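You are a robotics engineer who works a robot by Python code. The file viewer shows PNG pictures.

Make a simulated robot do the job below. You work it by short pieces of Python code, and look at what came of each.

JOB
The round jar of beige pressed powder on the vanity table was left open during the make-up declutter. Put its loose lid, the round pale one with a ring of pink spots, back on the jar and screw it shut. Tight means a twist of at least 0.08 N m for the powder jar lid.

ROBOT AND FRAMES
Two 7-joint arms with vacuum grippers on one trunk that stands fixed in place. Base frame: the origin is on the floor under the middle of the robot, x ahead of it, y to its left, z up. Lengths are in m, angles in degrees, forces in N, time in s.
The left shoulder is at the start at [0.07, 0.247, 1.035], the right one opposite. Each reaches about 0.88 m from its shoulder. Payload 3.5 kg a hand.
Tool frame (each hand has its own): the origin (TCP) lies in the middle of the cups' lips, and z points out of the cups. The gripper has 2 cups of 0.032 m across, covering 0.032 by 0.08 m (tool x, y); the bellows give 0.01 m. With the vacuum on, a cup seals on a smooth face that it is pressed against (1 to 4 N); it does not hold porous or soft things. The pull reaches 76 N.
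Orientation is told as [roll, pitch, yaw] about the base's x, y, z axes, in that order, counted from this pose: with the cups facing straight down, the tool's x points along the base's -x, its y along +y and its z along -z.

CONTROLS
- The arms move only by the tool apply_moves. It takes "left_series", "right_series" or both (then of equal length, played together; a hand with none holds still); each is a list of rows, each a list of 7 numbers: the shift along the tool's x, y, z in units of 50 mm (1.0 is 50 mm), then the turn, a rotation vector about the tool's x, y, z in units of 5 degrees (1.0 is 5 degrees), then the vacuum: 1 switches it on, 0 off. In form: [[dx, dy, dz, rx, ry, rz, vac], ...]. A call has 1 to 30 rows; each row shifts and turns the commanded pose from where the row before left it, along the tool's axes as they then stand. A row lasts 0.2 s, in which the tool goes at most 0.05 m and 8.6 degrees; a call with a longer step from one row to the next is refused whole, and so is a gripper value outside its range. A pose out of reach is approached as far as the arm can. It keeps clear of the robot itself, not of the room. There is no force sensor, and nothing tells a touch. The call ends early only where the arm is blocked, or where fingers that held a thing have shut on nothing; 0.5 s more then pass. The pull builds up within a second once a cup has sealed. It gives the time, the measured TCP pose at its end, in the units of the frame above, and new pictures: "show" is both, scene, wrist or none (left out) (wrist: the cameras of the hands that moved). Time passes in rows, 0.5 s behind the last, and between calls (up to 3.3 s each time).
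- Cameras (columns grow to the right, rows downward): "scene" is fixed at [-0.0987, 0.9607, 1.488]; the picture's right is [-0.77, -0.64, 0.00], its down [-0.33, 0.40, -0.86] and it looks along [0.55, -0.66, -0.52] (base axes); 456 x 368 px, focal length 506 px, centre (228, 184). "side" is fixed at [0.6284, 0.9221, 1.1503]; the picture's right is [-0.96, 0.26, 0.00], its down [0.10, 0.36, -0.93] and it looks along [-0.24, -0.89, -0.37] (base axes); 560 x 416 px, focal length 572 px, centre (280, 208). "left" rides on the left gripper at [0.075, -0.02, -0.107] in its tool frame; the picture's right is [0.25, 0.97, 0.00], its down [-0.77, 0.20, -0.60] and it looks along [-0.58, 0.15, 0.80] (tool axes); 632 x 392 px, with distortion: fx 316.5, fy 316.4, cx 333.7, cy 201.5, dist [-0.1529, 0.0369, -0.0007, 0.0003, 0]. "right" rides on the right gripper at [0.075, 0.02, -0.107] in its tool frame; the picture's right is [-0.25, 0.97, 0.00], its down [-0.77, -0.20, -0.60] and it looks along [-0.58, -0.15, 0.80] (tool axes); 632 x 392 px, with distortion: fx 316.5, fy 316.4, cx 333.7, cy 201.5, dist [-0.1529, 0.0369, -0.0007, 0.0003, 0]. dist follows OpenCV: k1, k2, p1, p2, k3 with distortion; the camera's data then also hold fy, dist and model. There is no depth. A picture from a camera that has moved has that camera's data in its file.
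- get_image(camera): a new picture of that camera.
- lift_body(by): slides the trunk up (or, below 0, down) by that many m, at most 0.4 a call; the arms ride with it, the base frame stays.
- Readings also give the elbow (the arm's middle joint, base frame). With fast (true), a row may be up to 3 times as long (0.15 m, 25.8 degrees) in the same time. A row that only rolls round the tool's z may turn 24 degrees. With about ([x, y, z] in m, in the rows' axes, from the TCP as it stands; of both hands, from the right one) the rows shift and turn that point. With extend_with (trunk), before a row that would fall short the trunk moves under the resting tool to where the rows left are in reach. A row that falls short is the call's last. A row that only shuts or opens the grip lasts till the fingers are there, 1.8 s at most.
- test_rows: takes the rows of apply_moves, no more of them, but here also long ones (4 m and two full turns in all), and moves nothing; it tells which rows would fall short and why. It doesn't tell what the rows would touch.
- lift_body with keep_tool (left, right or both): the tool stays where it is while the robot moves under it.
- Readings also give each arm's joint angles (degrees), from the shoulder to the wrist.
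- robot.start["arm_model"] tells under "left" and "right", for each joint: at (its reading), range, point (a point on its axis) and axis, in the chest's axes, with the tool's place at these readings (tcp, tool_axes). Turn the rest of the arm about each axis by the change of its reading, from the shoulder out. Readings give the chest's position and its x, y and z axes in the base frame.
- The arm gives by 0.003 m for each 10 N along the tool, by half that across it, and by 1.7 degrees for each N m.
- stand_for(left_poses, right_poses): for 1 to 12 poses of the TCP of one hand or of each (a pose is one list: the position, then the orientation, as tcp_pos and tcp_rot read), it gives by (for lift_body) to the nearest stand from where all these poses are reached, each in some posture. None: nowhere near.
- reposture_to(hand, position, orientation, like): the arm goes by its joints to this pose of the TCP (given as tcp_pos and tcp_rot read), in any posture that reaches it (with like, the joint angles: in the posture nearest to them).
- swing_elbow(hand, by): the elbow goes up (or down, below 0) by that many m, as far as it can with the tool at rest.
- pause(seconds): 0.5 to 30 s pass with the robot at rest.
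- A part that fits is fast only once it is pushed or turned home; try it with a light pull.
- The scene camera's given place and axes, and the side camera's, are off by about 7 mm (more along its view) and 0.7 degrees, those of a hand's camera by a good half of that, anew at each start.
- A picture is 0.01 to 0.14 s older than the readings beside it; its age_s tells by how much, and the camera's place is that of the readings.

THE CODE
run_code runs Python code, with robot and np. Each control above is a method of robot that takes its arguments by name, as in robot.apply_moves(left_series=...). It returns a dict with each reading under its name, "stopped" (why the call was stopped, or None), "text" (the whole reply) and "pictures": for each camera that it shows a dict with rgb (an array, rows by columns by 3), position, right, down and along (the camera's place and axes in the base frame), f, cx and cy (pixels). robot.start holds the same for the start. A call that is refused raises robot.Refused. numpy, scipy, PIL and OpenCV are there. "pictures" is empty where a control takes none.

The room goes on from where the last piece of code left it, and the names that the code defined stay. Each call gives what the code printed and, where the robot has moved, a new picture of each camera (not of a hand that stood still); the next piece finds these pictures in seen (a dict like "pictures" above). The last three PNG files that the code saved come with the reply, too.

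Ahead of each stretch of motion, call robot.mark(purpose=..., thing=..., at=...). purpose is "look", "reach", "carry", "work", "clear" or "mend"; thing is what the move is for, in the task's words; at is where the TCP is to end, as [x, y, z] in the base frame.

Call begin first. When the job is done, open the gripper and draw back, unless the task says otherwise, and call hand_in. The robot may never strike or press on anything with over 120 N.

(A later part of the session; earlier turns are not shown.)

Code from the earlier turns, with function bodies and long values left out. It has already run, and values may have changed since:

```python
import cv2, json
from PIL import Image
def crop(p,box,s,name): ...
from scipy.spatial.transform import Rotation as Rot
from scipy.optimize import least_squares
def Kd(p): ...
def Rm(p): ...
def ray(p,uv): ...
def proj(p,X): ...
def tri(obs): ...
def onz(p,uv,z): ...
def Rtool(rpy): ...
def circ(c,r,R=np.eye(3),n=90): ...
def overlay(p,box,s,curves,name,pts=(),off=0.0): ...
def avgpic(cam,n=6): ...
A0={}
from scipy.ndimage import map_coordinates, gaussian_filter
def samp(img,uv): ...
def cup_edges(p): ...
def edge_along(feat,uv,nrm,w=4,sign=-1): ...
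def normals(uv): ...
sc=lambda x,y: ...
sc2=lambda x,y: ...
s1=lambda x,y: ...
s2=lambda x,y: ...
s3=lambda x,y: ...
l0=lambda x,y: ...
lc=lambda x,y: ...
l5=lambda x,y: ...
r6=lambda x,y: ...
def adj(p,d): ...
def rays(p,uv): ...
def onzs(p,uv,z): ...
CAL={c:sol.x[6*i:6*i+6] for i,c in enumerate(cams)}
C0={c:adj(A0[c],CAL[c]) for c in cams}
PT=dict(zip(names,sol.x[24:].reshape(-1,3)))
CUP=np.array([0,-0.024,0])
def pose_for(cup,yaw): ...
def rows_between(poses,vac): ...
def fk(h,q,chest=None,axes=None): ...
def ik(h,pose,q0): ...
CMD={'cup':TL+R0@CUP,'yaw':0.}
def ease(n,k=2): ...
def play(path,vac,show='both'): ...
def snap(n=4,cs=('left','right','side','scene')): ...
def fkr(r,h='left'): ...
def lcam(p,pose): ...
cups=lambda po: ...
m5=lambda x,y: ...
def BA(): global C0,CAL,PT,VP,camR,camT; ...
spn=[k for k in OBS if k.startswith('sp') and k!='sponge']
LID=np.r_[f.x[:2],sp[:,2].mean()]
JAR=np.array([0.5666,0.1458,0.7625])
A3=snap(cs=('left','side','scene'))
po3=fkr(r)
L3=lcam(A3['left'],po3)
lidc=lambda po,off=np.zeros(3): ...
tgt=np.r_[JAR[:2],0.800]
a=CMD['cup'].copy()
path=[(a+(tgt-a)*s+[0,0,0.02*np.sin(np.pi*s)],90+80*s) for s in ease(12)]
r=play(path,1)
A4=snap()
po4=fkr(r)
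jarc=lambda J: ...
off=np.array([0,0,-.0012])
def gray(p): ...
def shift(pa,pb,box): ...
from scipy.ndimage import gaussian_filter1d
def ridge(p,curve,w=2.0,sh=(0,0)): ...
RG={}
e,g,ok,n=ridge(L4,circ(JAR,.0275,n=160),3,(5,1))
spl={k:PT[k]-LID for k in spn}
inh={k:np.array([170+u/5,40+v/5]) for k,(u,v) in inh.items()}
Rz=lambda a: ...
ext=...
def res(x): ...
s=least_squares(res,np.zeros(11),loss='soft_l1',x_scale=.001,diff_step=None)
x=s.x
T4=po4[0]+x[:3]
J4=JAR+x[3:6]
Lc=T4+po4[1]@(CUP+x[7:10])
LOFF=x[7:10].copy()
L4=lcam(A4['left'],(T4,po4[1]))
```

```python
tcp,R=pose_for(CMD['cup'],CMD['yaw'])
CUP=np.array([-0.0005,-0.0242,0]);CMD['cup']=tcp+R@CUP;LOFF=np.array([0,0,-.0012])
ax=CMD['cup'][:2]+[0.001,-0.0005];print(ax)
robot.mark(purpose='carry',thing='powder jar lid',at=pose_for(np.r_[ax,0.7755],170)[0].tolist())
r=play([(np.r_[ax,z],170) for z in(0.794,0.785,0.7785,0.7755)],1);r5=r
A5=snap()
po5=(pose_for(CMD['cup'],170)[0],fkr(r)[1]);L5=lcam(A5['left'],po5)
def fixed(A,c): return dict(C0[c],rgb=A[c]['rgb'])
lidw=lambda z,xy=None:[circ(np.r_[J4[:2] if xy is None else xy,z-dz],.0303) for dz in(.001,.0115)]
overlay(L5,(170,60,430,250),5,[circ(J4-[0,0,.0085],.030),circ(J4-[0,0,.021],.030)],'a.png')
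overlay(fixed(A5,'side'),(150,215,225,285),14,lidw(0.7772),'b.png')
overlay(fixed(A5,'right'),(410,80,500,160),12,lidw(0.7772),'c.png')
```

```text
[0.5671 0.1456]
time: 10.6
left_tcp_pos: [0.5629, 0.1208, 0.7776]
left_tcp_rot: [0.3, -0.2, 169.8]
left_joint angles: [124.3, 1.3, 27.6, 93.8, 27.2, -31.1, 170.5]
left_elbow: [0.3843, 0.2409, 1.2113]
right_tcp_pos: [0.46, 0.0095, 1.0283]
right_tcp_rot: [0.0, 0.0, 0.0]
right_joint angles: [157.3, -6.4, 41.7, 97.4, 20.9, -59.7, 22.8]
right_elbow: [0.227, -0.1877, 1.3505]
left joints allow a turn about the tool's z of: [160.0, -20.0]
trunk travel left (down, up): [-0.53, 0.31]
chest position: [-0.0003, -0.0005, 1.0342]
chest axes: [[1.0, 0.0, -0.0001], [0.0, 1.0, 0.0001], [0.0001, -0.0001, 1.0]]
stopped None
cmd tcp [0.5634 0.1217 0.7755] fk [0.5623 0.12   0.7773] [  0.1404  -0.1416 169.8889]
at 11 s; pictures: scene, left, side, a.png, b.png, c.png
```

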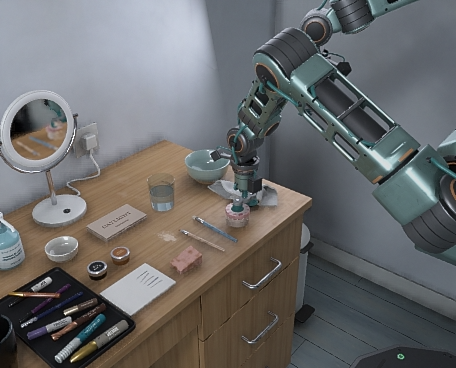

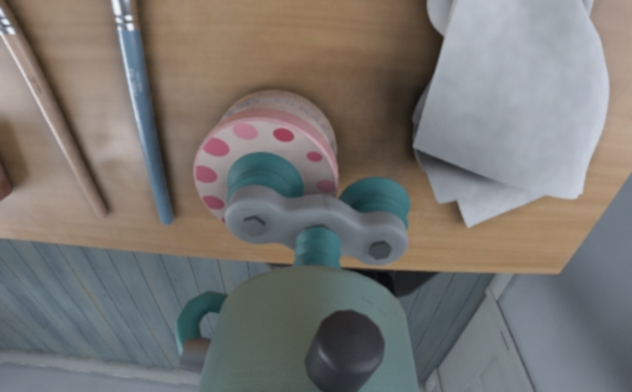

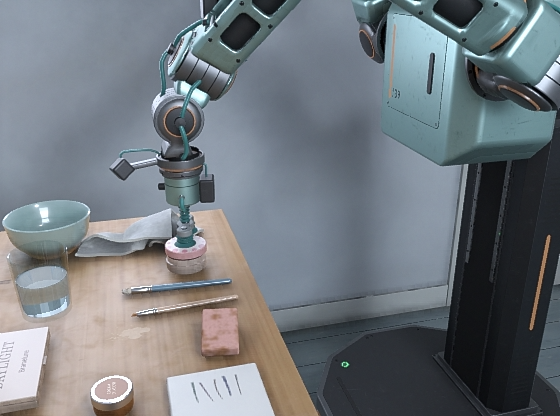

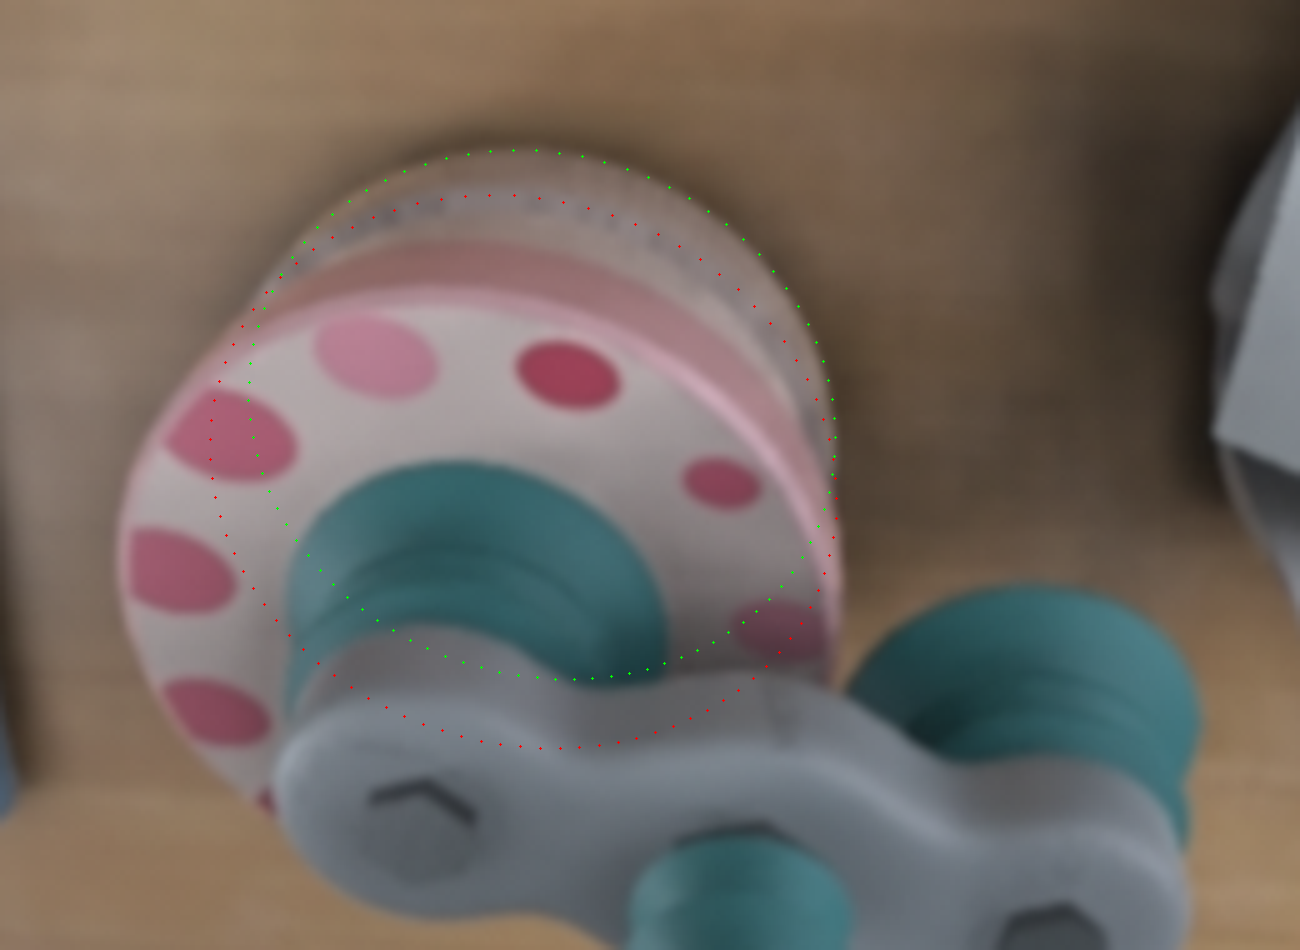

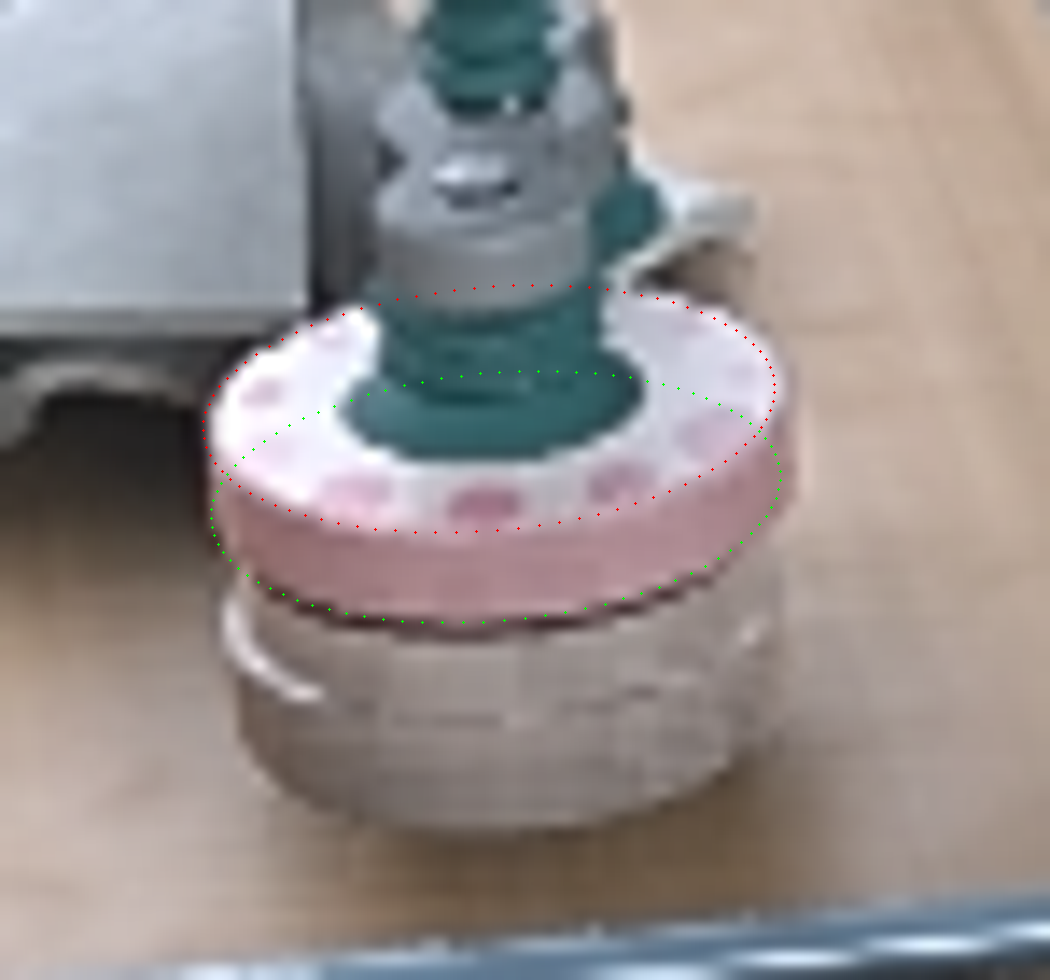

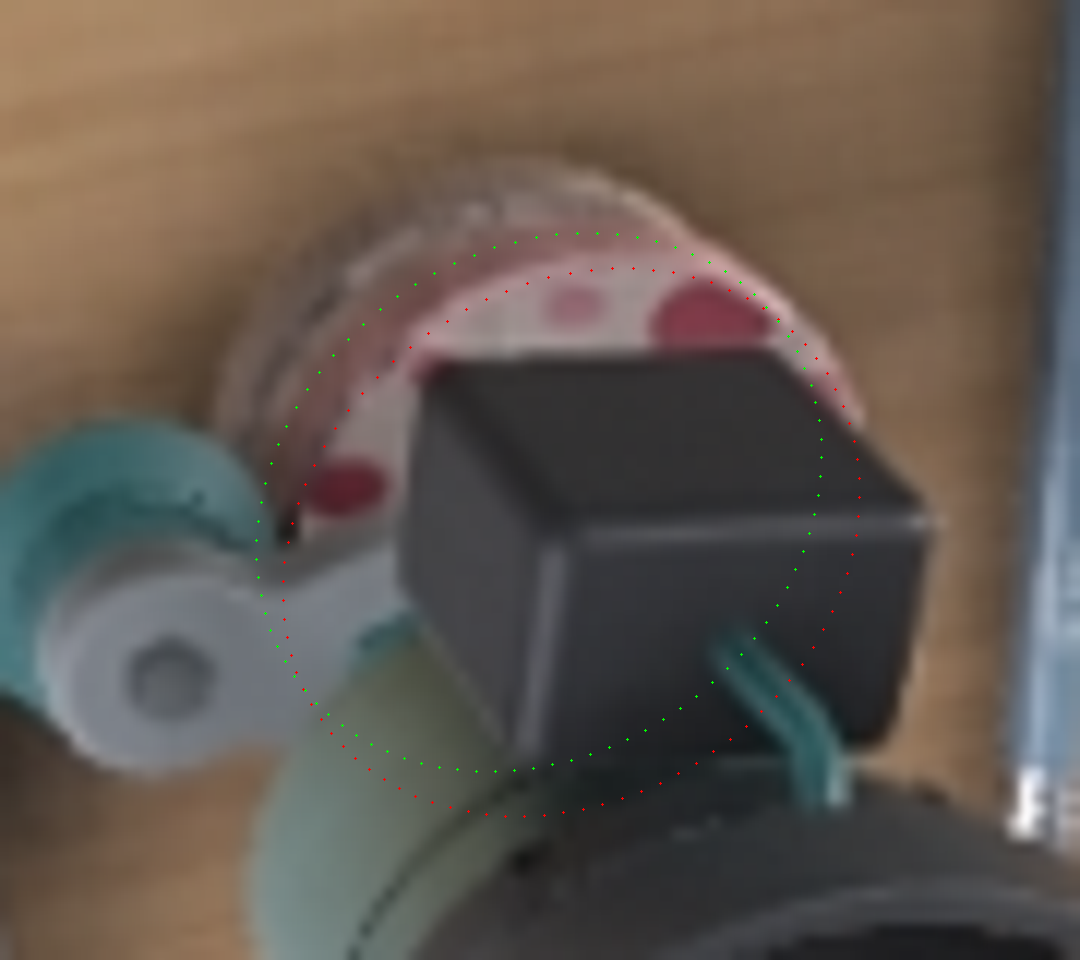

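```python
def lidfit(ext,yaw0,z0,freeyaw=False):
    def res(x):
        return np.r_[np.concatenate([(proj(C0[c],x[:3]+Rz(yaw0+x[3])@(spl[k] if k else np.zeros(3)))[0]-u)/.3 for c,k,u in ext]),x[3]/(100 if freeyaw else .5)]
    s=least_squares(res,[*J4[:2],z0,0]);print('lid',s.x,'minus jar',s.x[:3]-J4,'res',s.fun.round(1));return s.x
lidfit([('right','sp3',(410+345/12,80+487/12)),('right','sp6',(410+709/12,80+322/12)),('side','sp6',(150+484/14,215+503/14)),('side',None,(150+493/14,215+402/14)),('side','sp7',(150+355/14,215+492/14))],79.5,.777)
print(shift(A0['right'],A5['right'],(270,60,390,150)),shift(A0['right'],A5['right'],(520,45,630,170)),shift(A0['right'],A5['right'],(380,0,490,60)))
for A in (A0,A4,A5): print(np.round(A['side']['rgb'][258:266,163:170].mean((0,2))),np.round(A['side']['rgb'][258:266,202:210,2].mean(0)))
crop(A5['side'],(155,230,215,280),18,'a.png')
```

```text
lid [  0.5758   0.1426   0.7721 -10.5377] minus jar [ 0.0085 -0.0025  0.0094] res [ -1.5   8.9  -0.7  26.9  28.4  -3.4 -19.5   8.7  31.8   9.4 -21.1]
(array([ 0.0066, -0.0931], dtype=float32), 0.994) (array([ 0.2607, -0.1262], dtype=float32), 0.959) (array([ 0.0579, -0.0807], dtype=float32), 0.991)
[142. 141. 138. 166. 156. 141. 129.] [128. 131. 122. 124. 147. 152. 151. 152.]
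[142. 141. 136. 167. 159. 145. 132.] [133. 136. 129. 128. 145. 150. 149. 149.]
[139. 138. 134. 162. 149. 136. 128.] [130. 135. 128. 129. 143. 148. 147. 148.]
at 11 s; pictures: a.png
```

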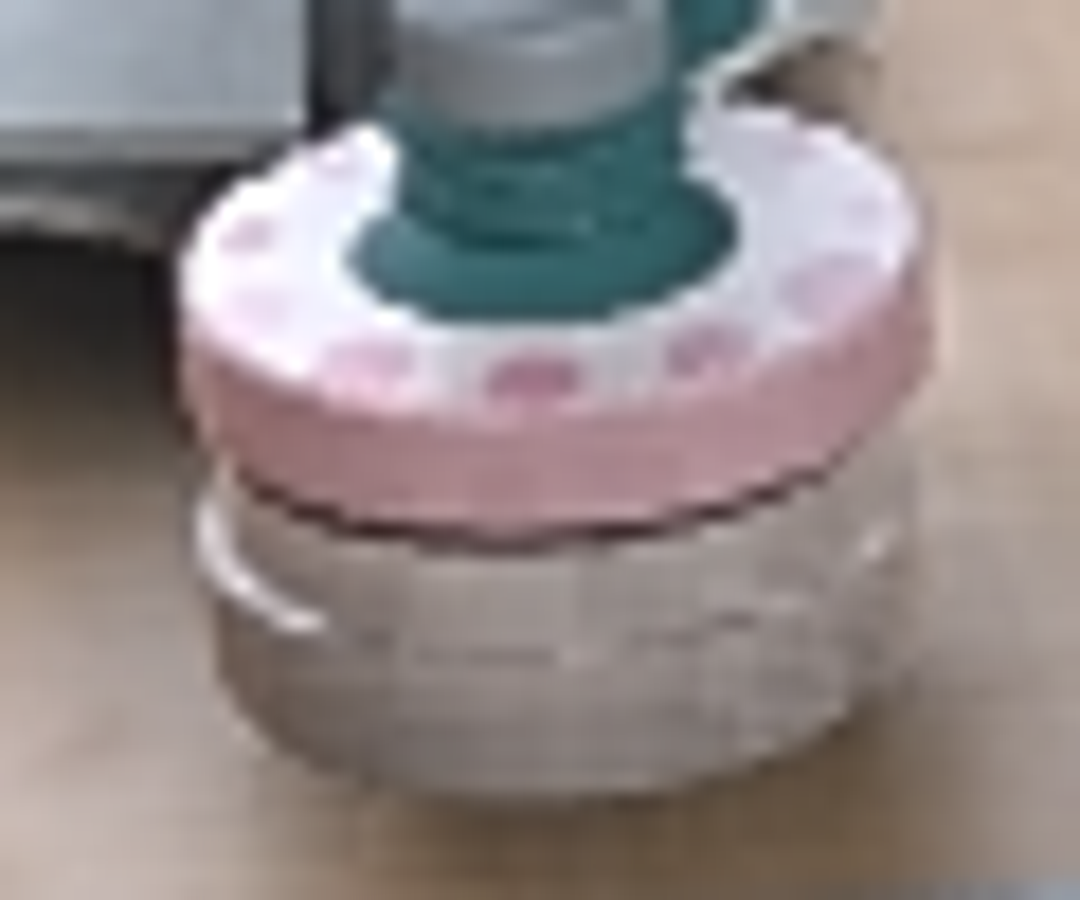

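```python
ext=[('right','sp3',(400+447/10,70+591/10)),('right','sp4',(400+534/10,70+488/10)),('right','sp6',(400+776/10,70+444/10)),
     ('side','sp8',(140+481/11,190+498/11)),('side','sp9',(140+380/11,190+490/11)),('side','sp0',(140+304/11,190+416/11))]
CUPk=CUP.copy();CUP=np.array([0,-.024,0])
s=least_squares(res,np.zeros(11),loss='soft_l1',x_scale=.001);x=s.x
T4=po4[0]+x[:3];J4=JAR+x[3:6];Lc=T4+po4[1]@(CUP+x[7:10]);CUP=CUPk
print(s.cost,x,s.fun[-30:].round(1));print('lid',Lc,'jar',J4,Lc-J4)
lidfit(ext,79.5,.8)
lidfit([('right','sp3',(410+345/12,80+487/12)),('right','sp6',(410+709/12,80+322/12)),('side','sp8',(150+484/14,215+503/14)),('side','sp7',(155+708/18,230+352/18)),('side','sp9',(150+355/14,215+492/14)),('side','sp0',(155+246/18,230+236/18))],79.5,.777)
```

```text
29.00037607677848 [ 0.      0.0022 -0.0013  0.0006 -0.0006  0.0003 -0.0003 -0.0008 -0.0002
 -0.001  -0.0022] [ 0.6  0.4 -0.1 -0.3  0.1 -1.   0.1  0.4  0.2  1.  -0.7  0.3  2.7 -0.1
  0.4 -0.7 -0.9  0.6 -0.7  0.6 -1.6  0.5 -0.4 -0.2 -1.4  0.3  0.   0.7
 -0.4  0.3]
lid [0.566  0.1456 0.8023] jar [0.5672 0.1452 0.7628] [-0.0012  0.0004  0.0395]
lid [0.5657 0.1453 0.8024 0.3715] minus jar [-0.0014  0.0002  0.0396] res [ 2.  -0.3 -0.4 -1.  -1.5  0.3 -0.1  0.1 -1.1 -0.   0.1 -0.7  0.7]
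lid [0.5661 0.145  0.7768 0.0228] minus jar [-0.001  -0.0002  0.014 ] res [ 0.5 -0.2 -0.5 -0.1 -0.3  0.7  0.4 -1.2 -0.7  0.6  0.3 -0.2  0. ]
at 11 s; pictures: none, as the robot has not moved
```

```python
ax=ax+[0.0009,0.0001]
robot.mark(purpose='carry',thing='powder jar lid',at=pose_for(np.r_[ax,0.769],170)[0].tolist())
r=play([(np.r_[ax,z],170) for z in(0.7742,0.7725,0.7707,0.769)],1);r6=r
A6=snap()
def look(A,r,z,xy=None):
    po=(pose_for(CMD['cup'],CMD['yaw'])[0],fkr(r)[1]);L=lcam(A['left'],po)
    spw=np.array([np.r_[J4[:2] if xy is None else xy,z]+Rz(CMD['yaw']-90.4)@v for v in spl.values()])
    overlay(L,(170,60,430,250),5,[circ(J4-[0,0,.0085],.030),circ(J4-[0,0,.021],.030),np.array(list(inh.values()))],'a.png')
    overlay(fixed(A,'side'),(150,215,225,285),14,lidw(z,xy)+[spw],'b.png')
    overlay(fixed(A,'right'),(410,80,500,160),12,lidw(z,xy)+[spw],'c.png')
look(A6,r,0.7703)
```

```text
time: 12.1
left_tcp_pos: [0.5641, 0.12, 0.7724]
left_tcp_rot: [0.2, -0.1, 169.8]
left_joint angles: [123.1, 1.9, 28.7, 93.0, 28.9, -30.5, 169.4]
left_elbow: [0.3858, 0.2442, 1.2069]
right_tcp_pos: [0.4594, 0.0094, 1.0284]
right_tcp_rot: [0.0, 0.0, 0.0]
right_joint angles: [157.3, -6.4, 41.7, 97.4, 20.9, -59.7, 22.8]
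right_elbow: [0.227, -0.1877, 1.3505]
left joints allow a turn about the tool's z of: [180.0, -20.0]
trunk travel left (down, up): [-0.53, 0.31]
chest position: [-0.0002, -0.0008, 1.0348]
chest axes: [[1.0, 0.0, 0.0005], [0.0, 1.0, 0.0002], [-0.0005, -0.0002, 1.0]]
stopped None
cmd tcp [0.5643 0.1218 0.769 ] fk [0.5651 0.1198 0.7735] [  0.0863   0.0242 169.8723]
at 12 s; pictures: scene, left, side, a.png, b.png, c.png
```

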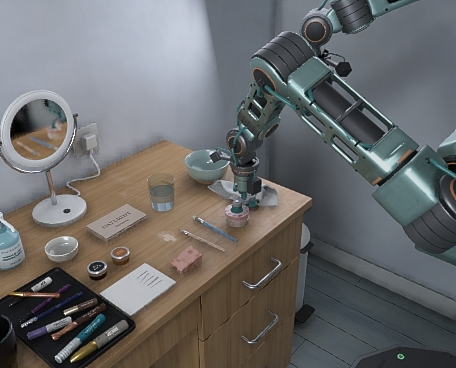

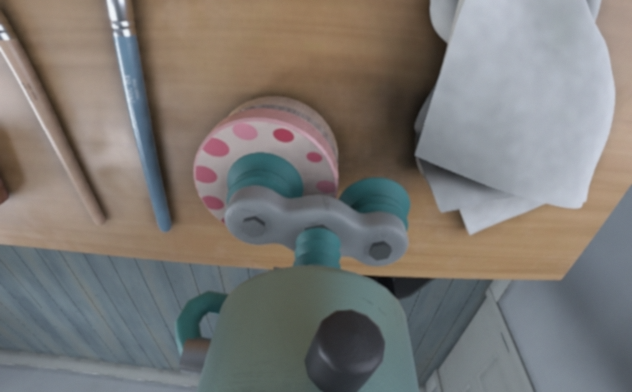

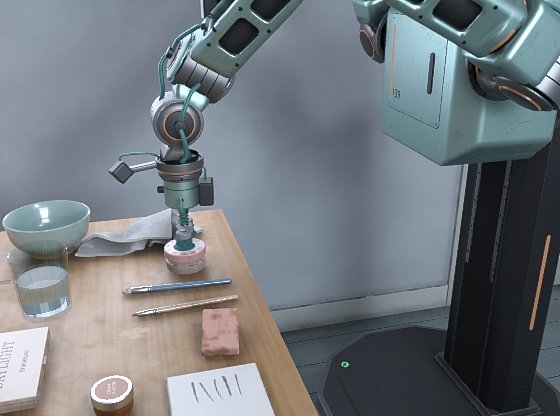

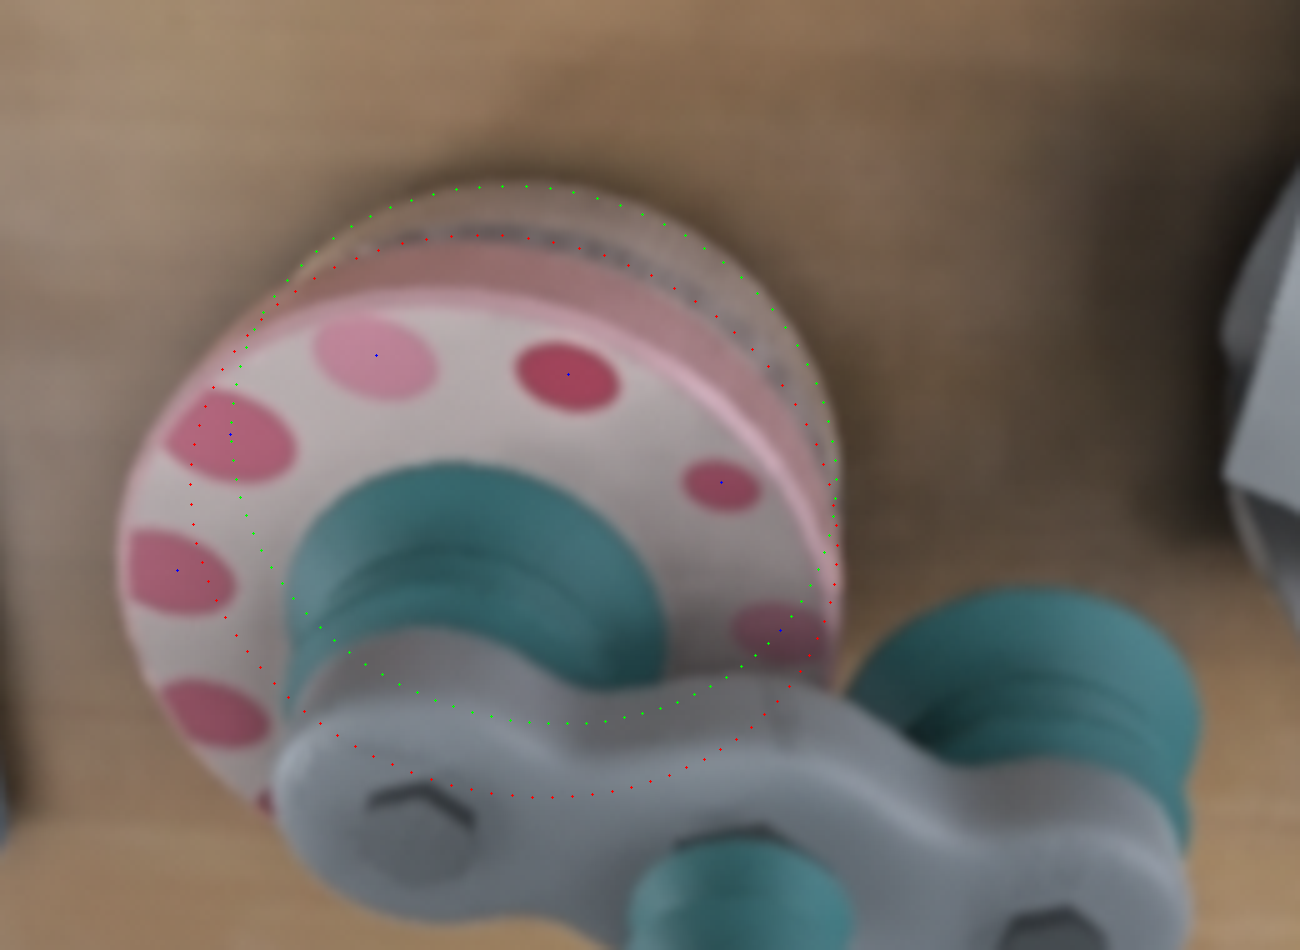

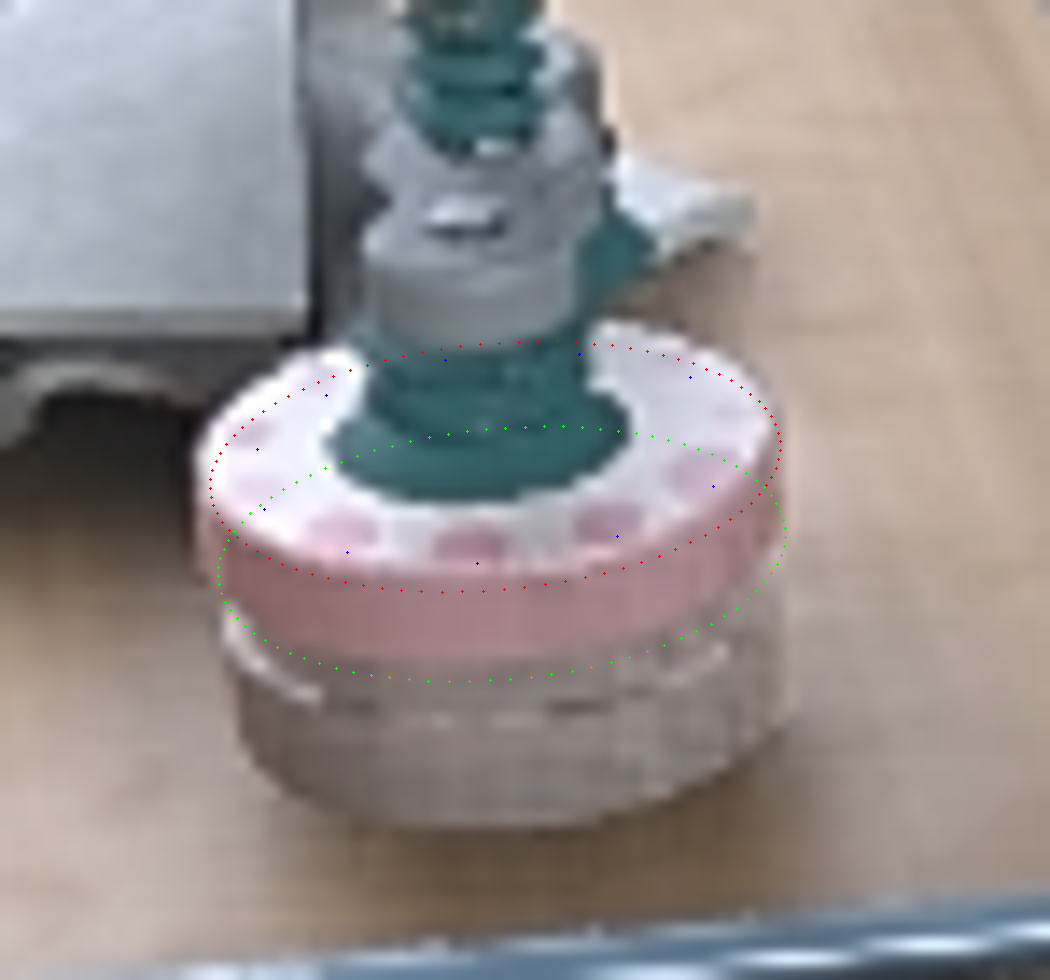

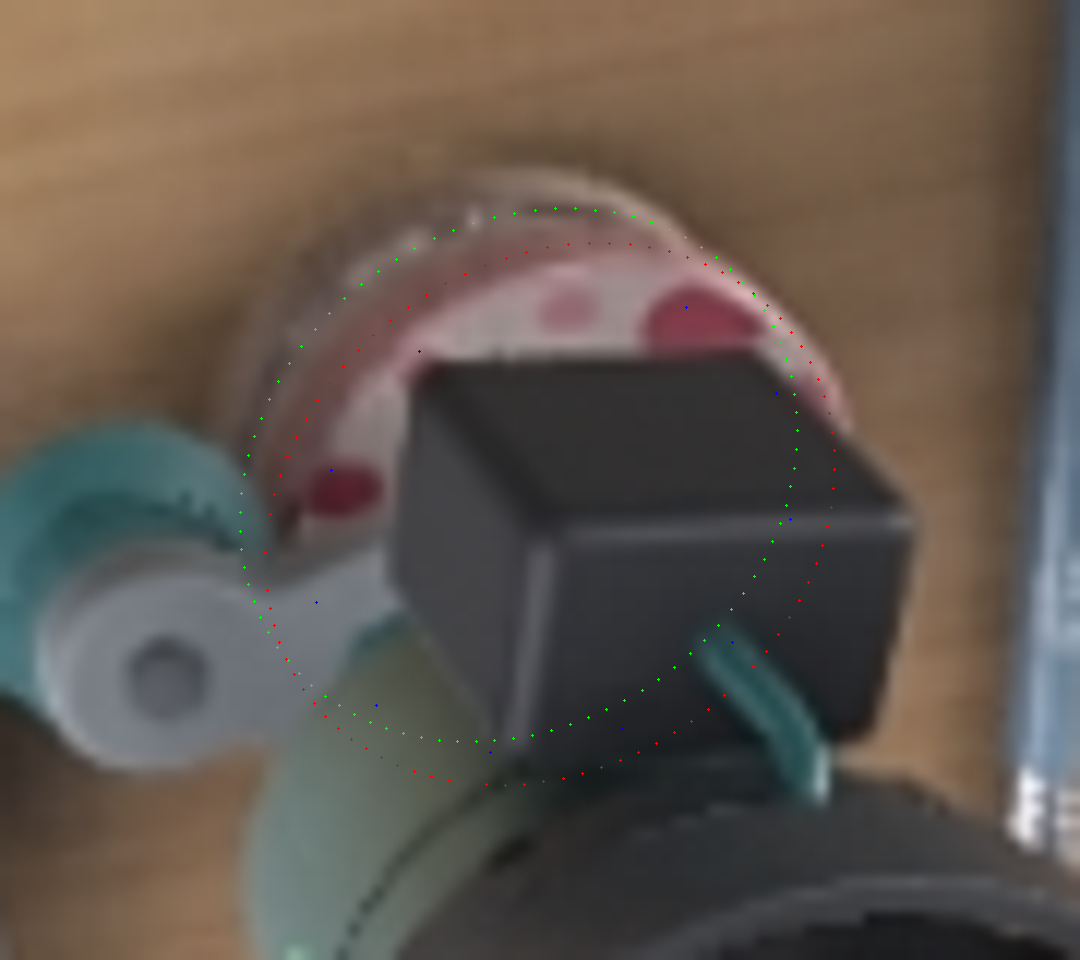

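```python
x6=lidfit([('right','sp3',(410+342/12,80+491/12)),('right','sp6',(410+698/12,80+326/12)),('side','sp8',(150+471/14,215+544/14)),('side','sp7',(150+607/14,215+523/14)),('side','sp9',(150+341/14,215+532/14)),('side','sp0',(150+248/14,215+433/14))],79.5,.777)
def strip(As,c,box,s,name,vert=False,gain=1.0):
    ims=[]
    for A in As:
        a=np.asarray(A[c]['rgb'],float)[box[1]:box[3],box[0]:box[2]];a=np.clip((a-a.mean())*gain+(a.mean() if gain==1 else 128),0,255)
        ims.append(np.clip(cv2.resize(a,None,fx=s,fy=s,interpolation=cv2.INTER_CUBIC),0,255).astype(np.uint8))
    Image.fromarray(np.concatenate(ims,0 if vert else 1)).save(name)
strip([A0,A5,A6],'side',(160,230,212,280),10,'a.png')
strip([A0,A5,A6],'scene',(218,195,258,235),13,'b.png')
strip([A4,A5,A6],'left',(205,65,350,150),5,'c.png',True,2.0)
```

```text
lid [0.5681 0.1456 0.7727 0.324 ] minus jar [0.001  0.0004 0.0099] res [ 0.1 -0.7 -0.  -0.6 -0.6  0.4  0.2 -1.2 -0.8  0.6 -0.2 -0.3  0.6]
at 12 s; pictures: a.png, b.png, c.png
```

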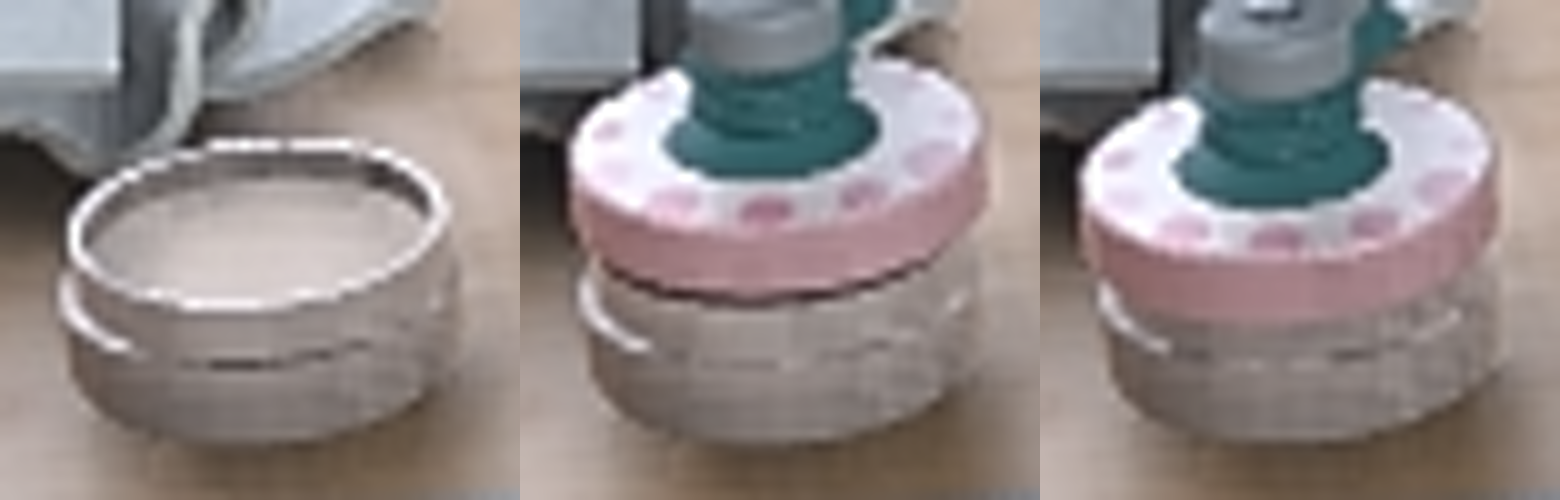

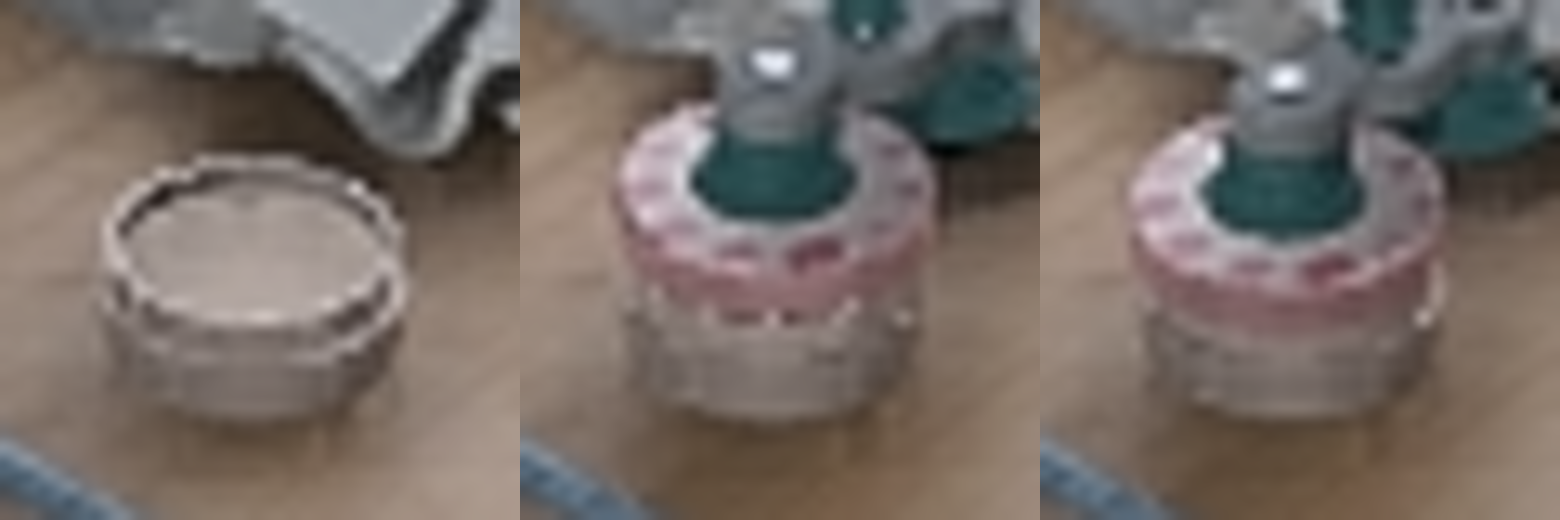

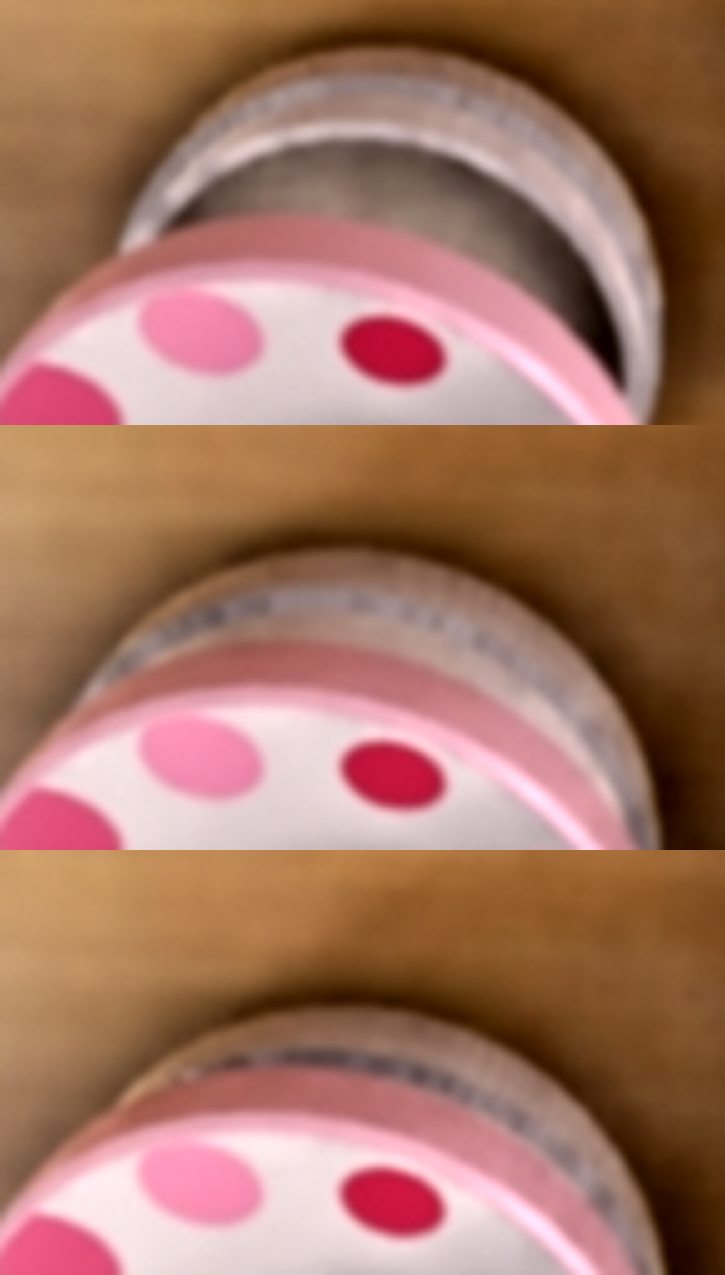

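```python
def turn(yaw1,z1,ax1,step=8.0):
    a=CMD['cup'].copy();y0=CMD['yaw'];b=np.r_[ax1,z1];n=int(np.ceil(abs(yaw1-y0)/step))
    robot.mark(purpose='work',thing='powder jar lid',at=pose_for(b,yaw1)[0].tolist())
    return play([(a+(b-a)*s,y0+(yaw1-y0)*s) for s in np.arange(1,n+1)/n],1)
ax=ax+[-0.0006,-0.0002]
r=turn(90,0.7672,ax);r7=r
A7=snap();look(A7,r,0.7703)
```

```text
time: 14.5
left_tcp_pos: [0.5412, 0.1428, 0.7709]
left_tcp_rot: [-1.2, 0.8, 90.3]
left_joint angles: [129.1, -2.8, 16.1, 101.4, 11.3, -26.7, 97.4]
left_elbow: [0.3671, 0.2225, 1.2378]
right_tcp_pos: [0.458, 0.0098, 1.0286]
right_tcp_rot: [0.0, -0.1, 0.0]
right_joint angles: [157.4, -6.4, 41.7, 97.3, 20.9, -59.8, 22.8]
right_elbow: [0.227, -0.1877, 1.3505]
left joints allow a turn about the tool's z of: [120.0, -90.0]
trunk travel left (down, up): [-0.53, 0.31]
chest position: [-0.0007, -0.001, 1.0343]
chest axes: [[1.0, 0.0, 0.001], [0.0, 1.0, 0.0004], [-0.001, -0.0004, 1.0]]
stopped None
cmd tcp [0.5432 0.145  0.7672] fk [0.5422 0.1412 0.7715] [-1.1978  0.8555 90.342 ]
at 14 s; pictures: scene, left, side, a.png, b.png, c.png
```

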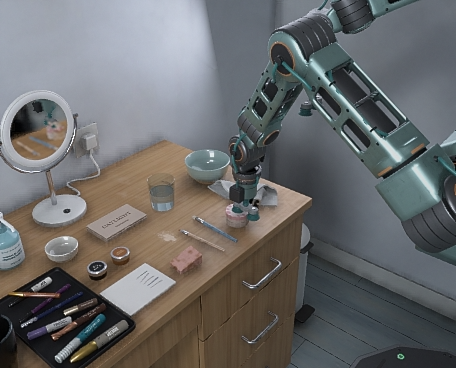

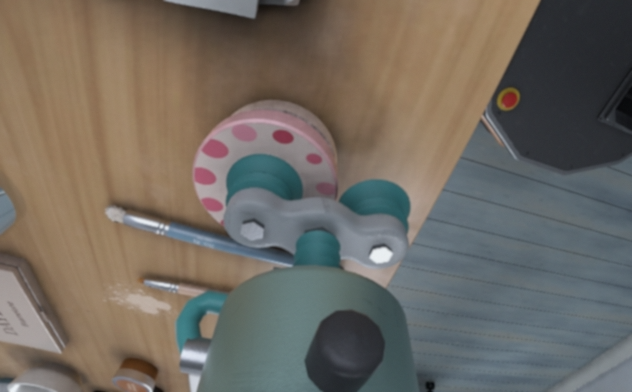

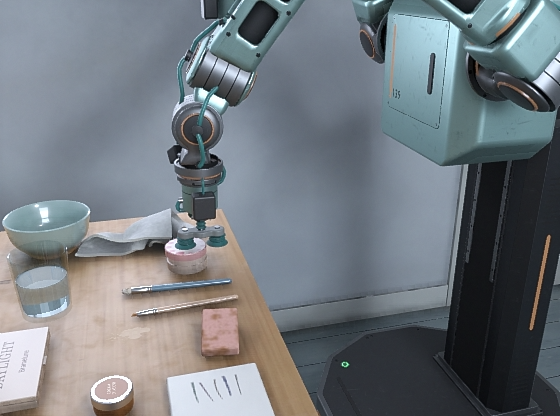

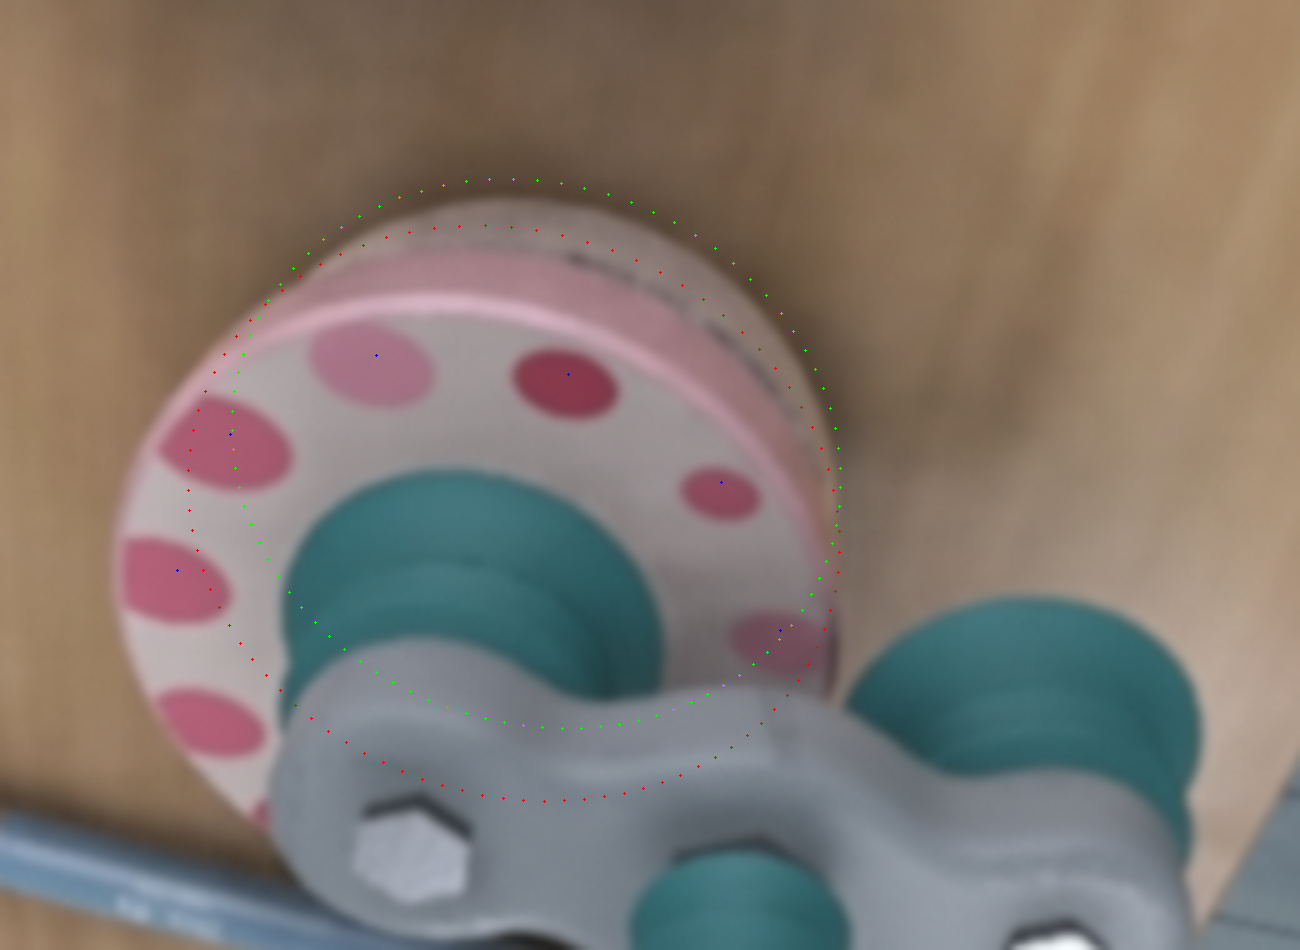

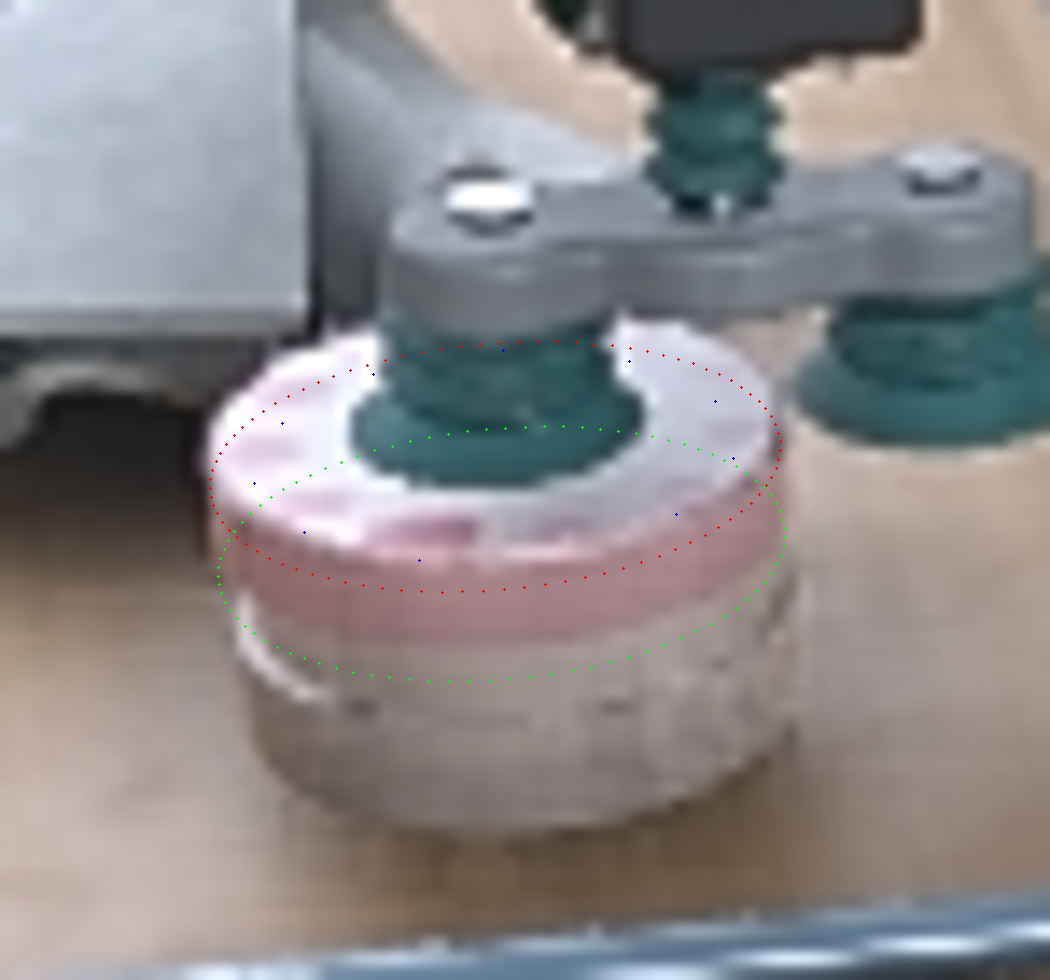

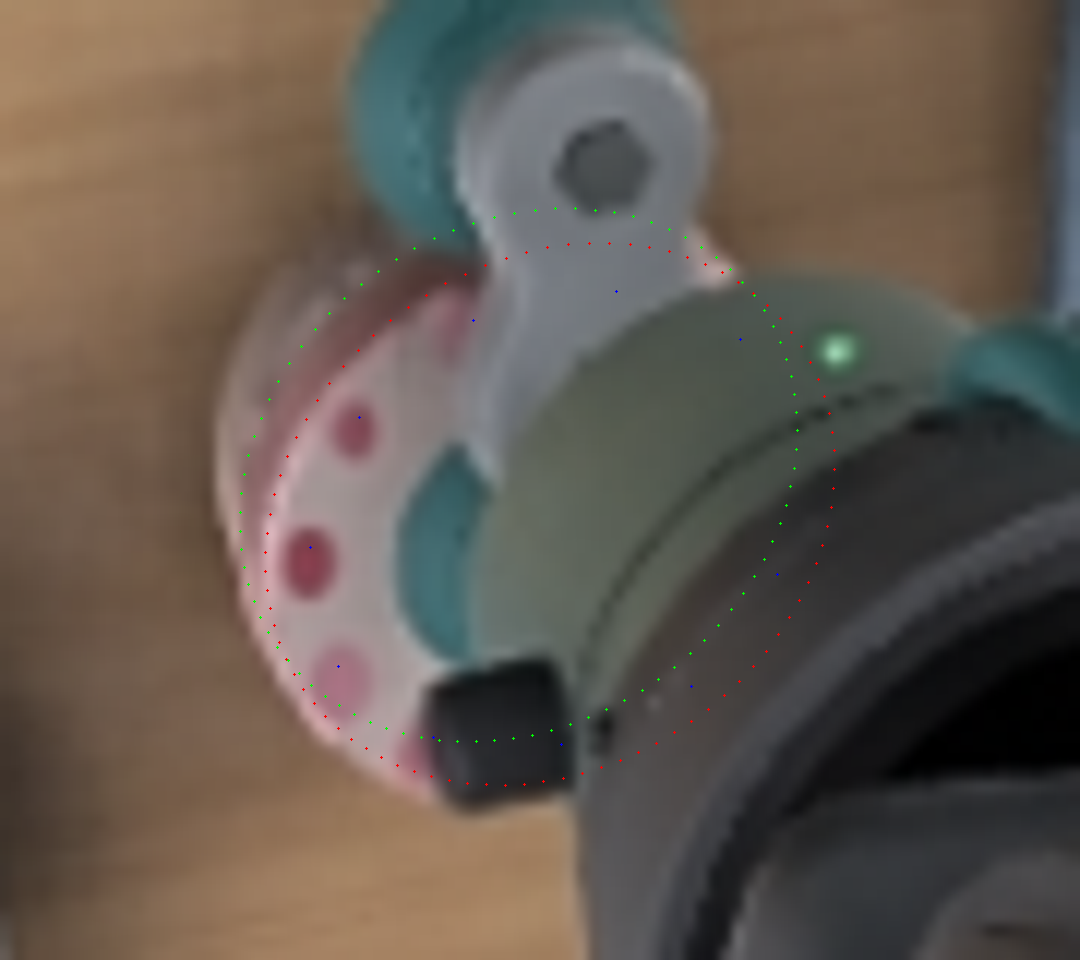

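```python
print(shift(A0['right'],A7['right'],(270,60,390,150)),shift(A0['right'],A7['right'],(520,45,630,100)),shift(A0['right'],A7['right'],(380,0,490,60)))
print(shift(A0['right'],A6['right'],(270,60,390,150)),shift(A0['right'],A6['right'],(520,45,630,100)),shift(A0['right'],A6['right'],(380,0,490,60)))
strip([A0,A6,A7],'side',(160,230,212,280),10,'a.png')
strip([A0,A6,A7],'scene',(218,195,258,235),13,'b.png')
def rs(A): return (shift(A0['right'],A['right'],(270,60,390,150))[0]+2*shift(A0['right'],A['right'],(380,0,490,50))[0])/3
d=rs(A7);print(d)
x7=lidfit([('right','sp0',np.array((410+310/12,80+564/12))-d),('right','sp1',np.array((410+354/12,80+431/12))-d),('right','sp10',np.array((410+341/12,80+685/12))-d),('side','sp6',(150+422/14,215+534/14)),('side',None,(150+497/14,215+426/14)),('side','sp8',(150+256/14,215+452/14))],0,.777)
d=rs(A6)
x6=lidfit([('right','sp3',(410+342/12,80+491/12)-d),('right','sp6',(410+698/12,80+326/12)-d),('side','sp8',(150+471/14,215+544/14)),('side','sp7',(150+607/14,215+523/14)),('side','sp9',(150+341/14,215+532/14)),('side','sp0',(150+248/14,215+433/14))],79.5,.777)
```

```text
(array([0.3576, 0.2569], dtype=float32), 0.979) (array([0.201 , 0.2498], dtype=float32), 0.954) (array([0.1725, 0.2978], dtype=float32), 0.937)
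(array([0.1799, 0.1952], dtype=float32), 0.988) (array([0.3755, 0.1776], dtype=float32), 0.958) (array([0.1485, 0.1982], dtype=float32), 0.966)
[0.2411 0.2966]
lid [0.5668 0.144  0.7731 0.1642] minus jar [-0.0004 -0.0012  0.0103] res [-0.3 -0.1  0.9  0.5 -0.7 -0.5  0.2 -0.7 -0.1 -0.1 -0.2  0.7  0.3]
lid [0.568  0.1454 0.7726 0.2231] minus jar [0.0008 0.0002 0.0098] res [ 0.  -0.5 -0.  -0.2 -0.5  0.4  0.3 -1.1 -0.7  0.6  0.1 -0.3  0.4]
at 14 s; pictures: a.png, b.png
```

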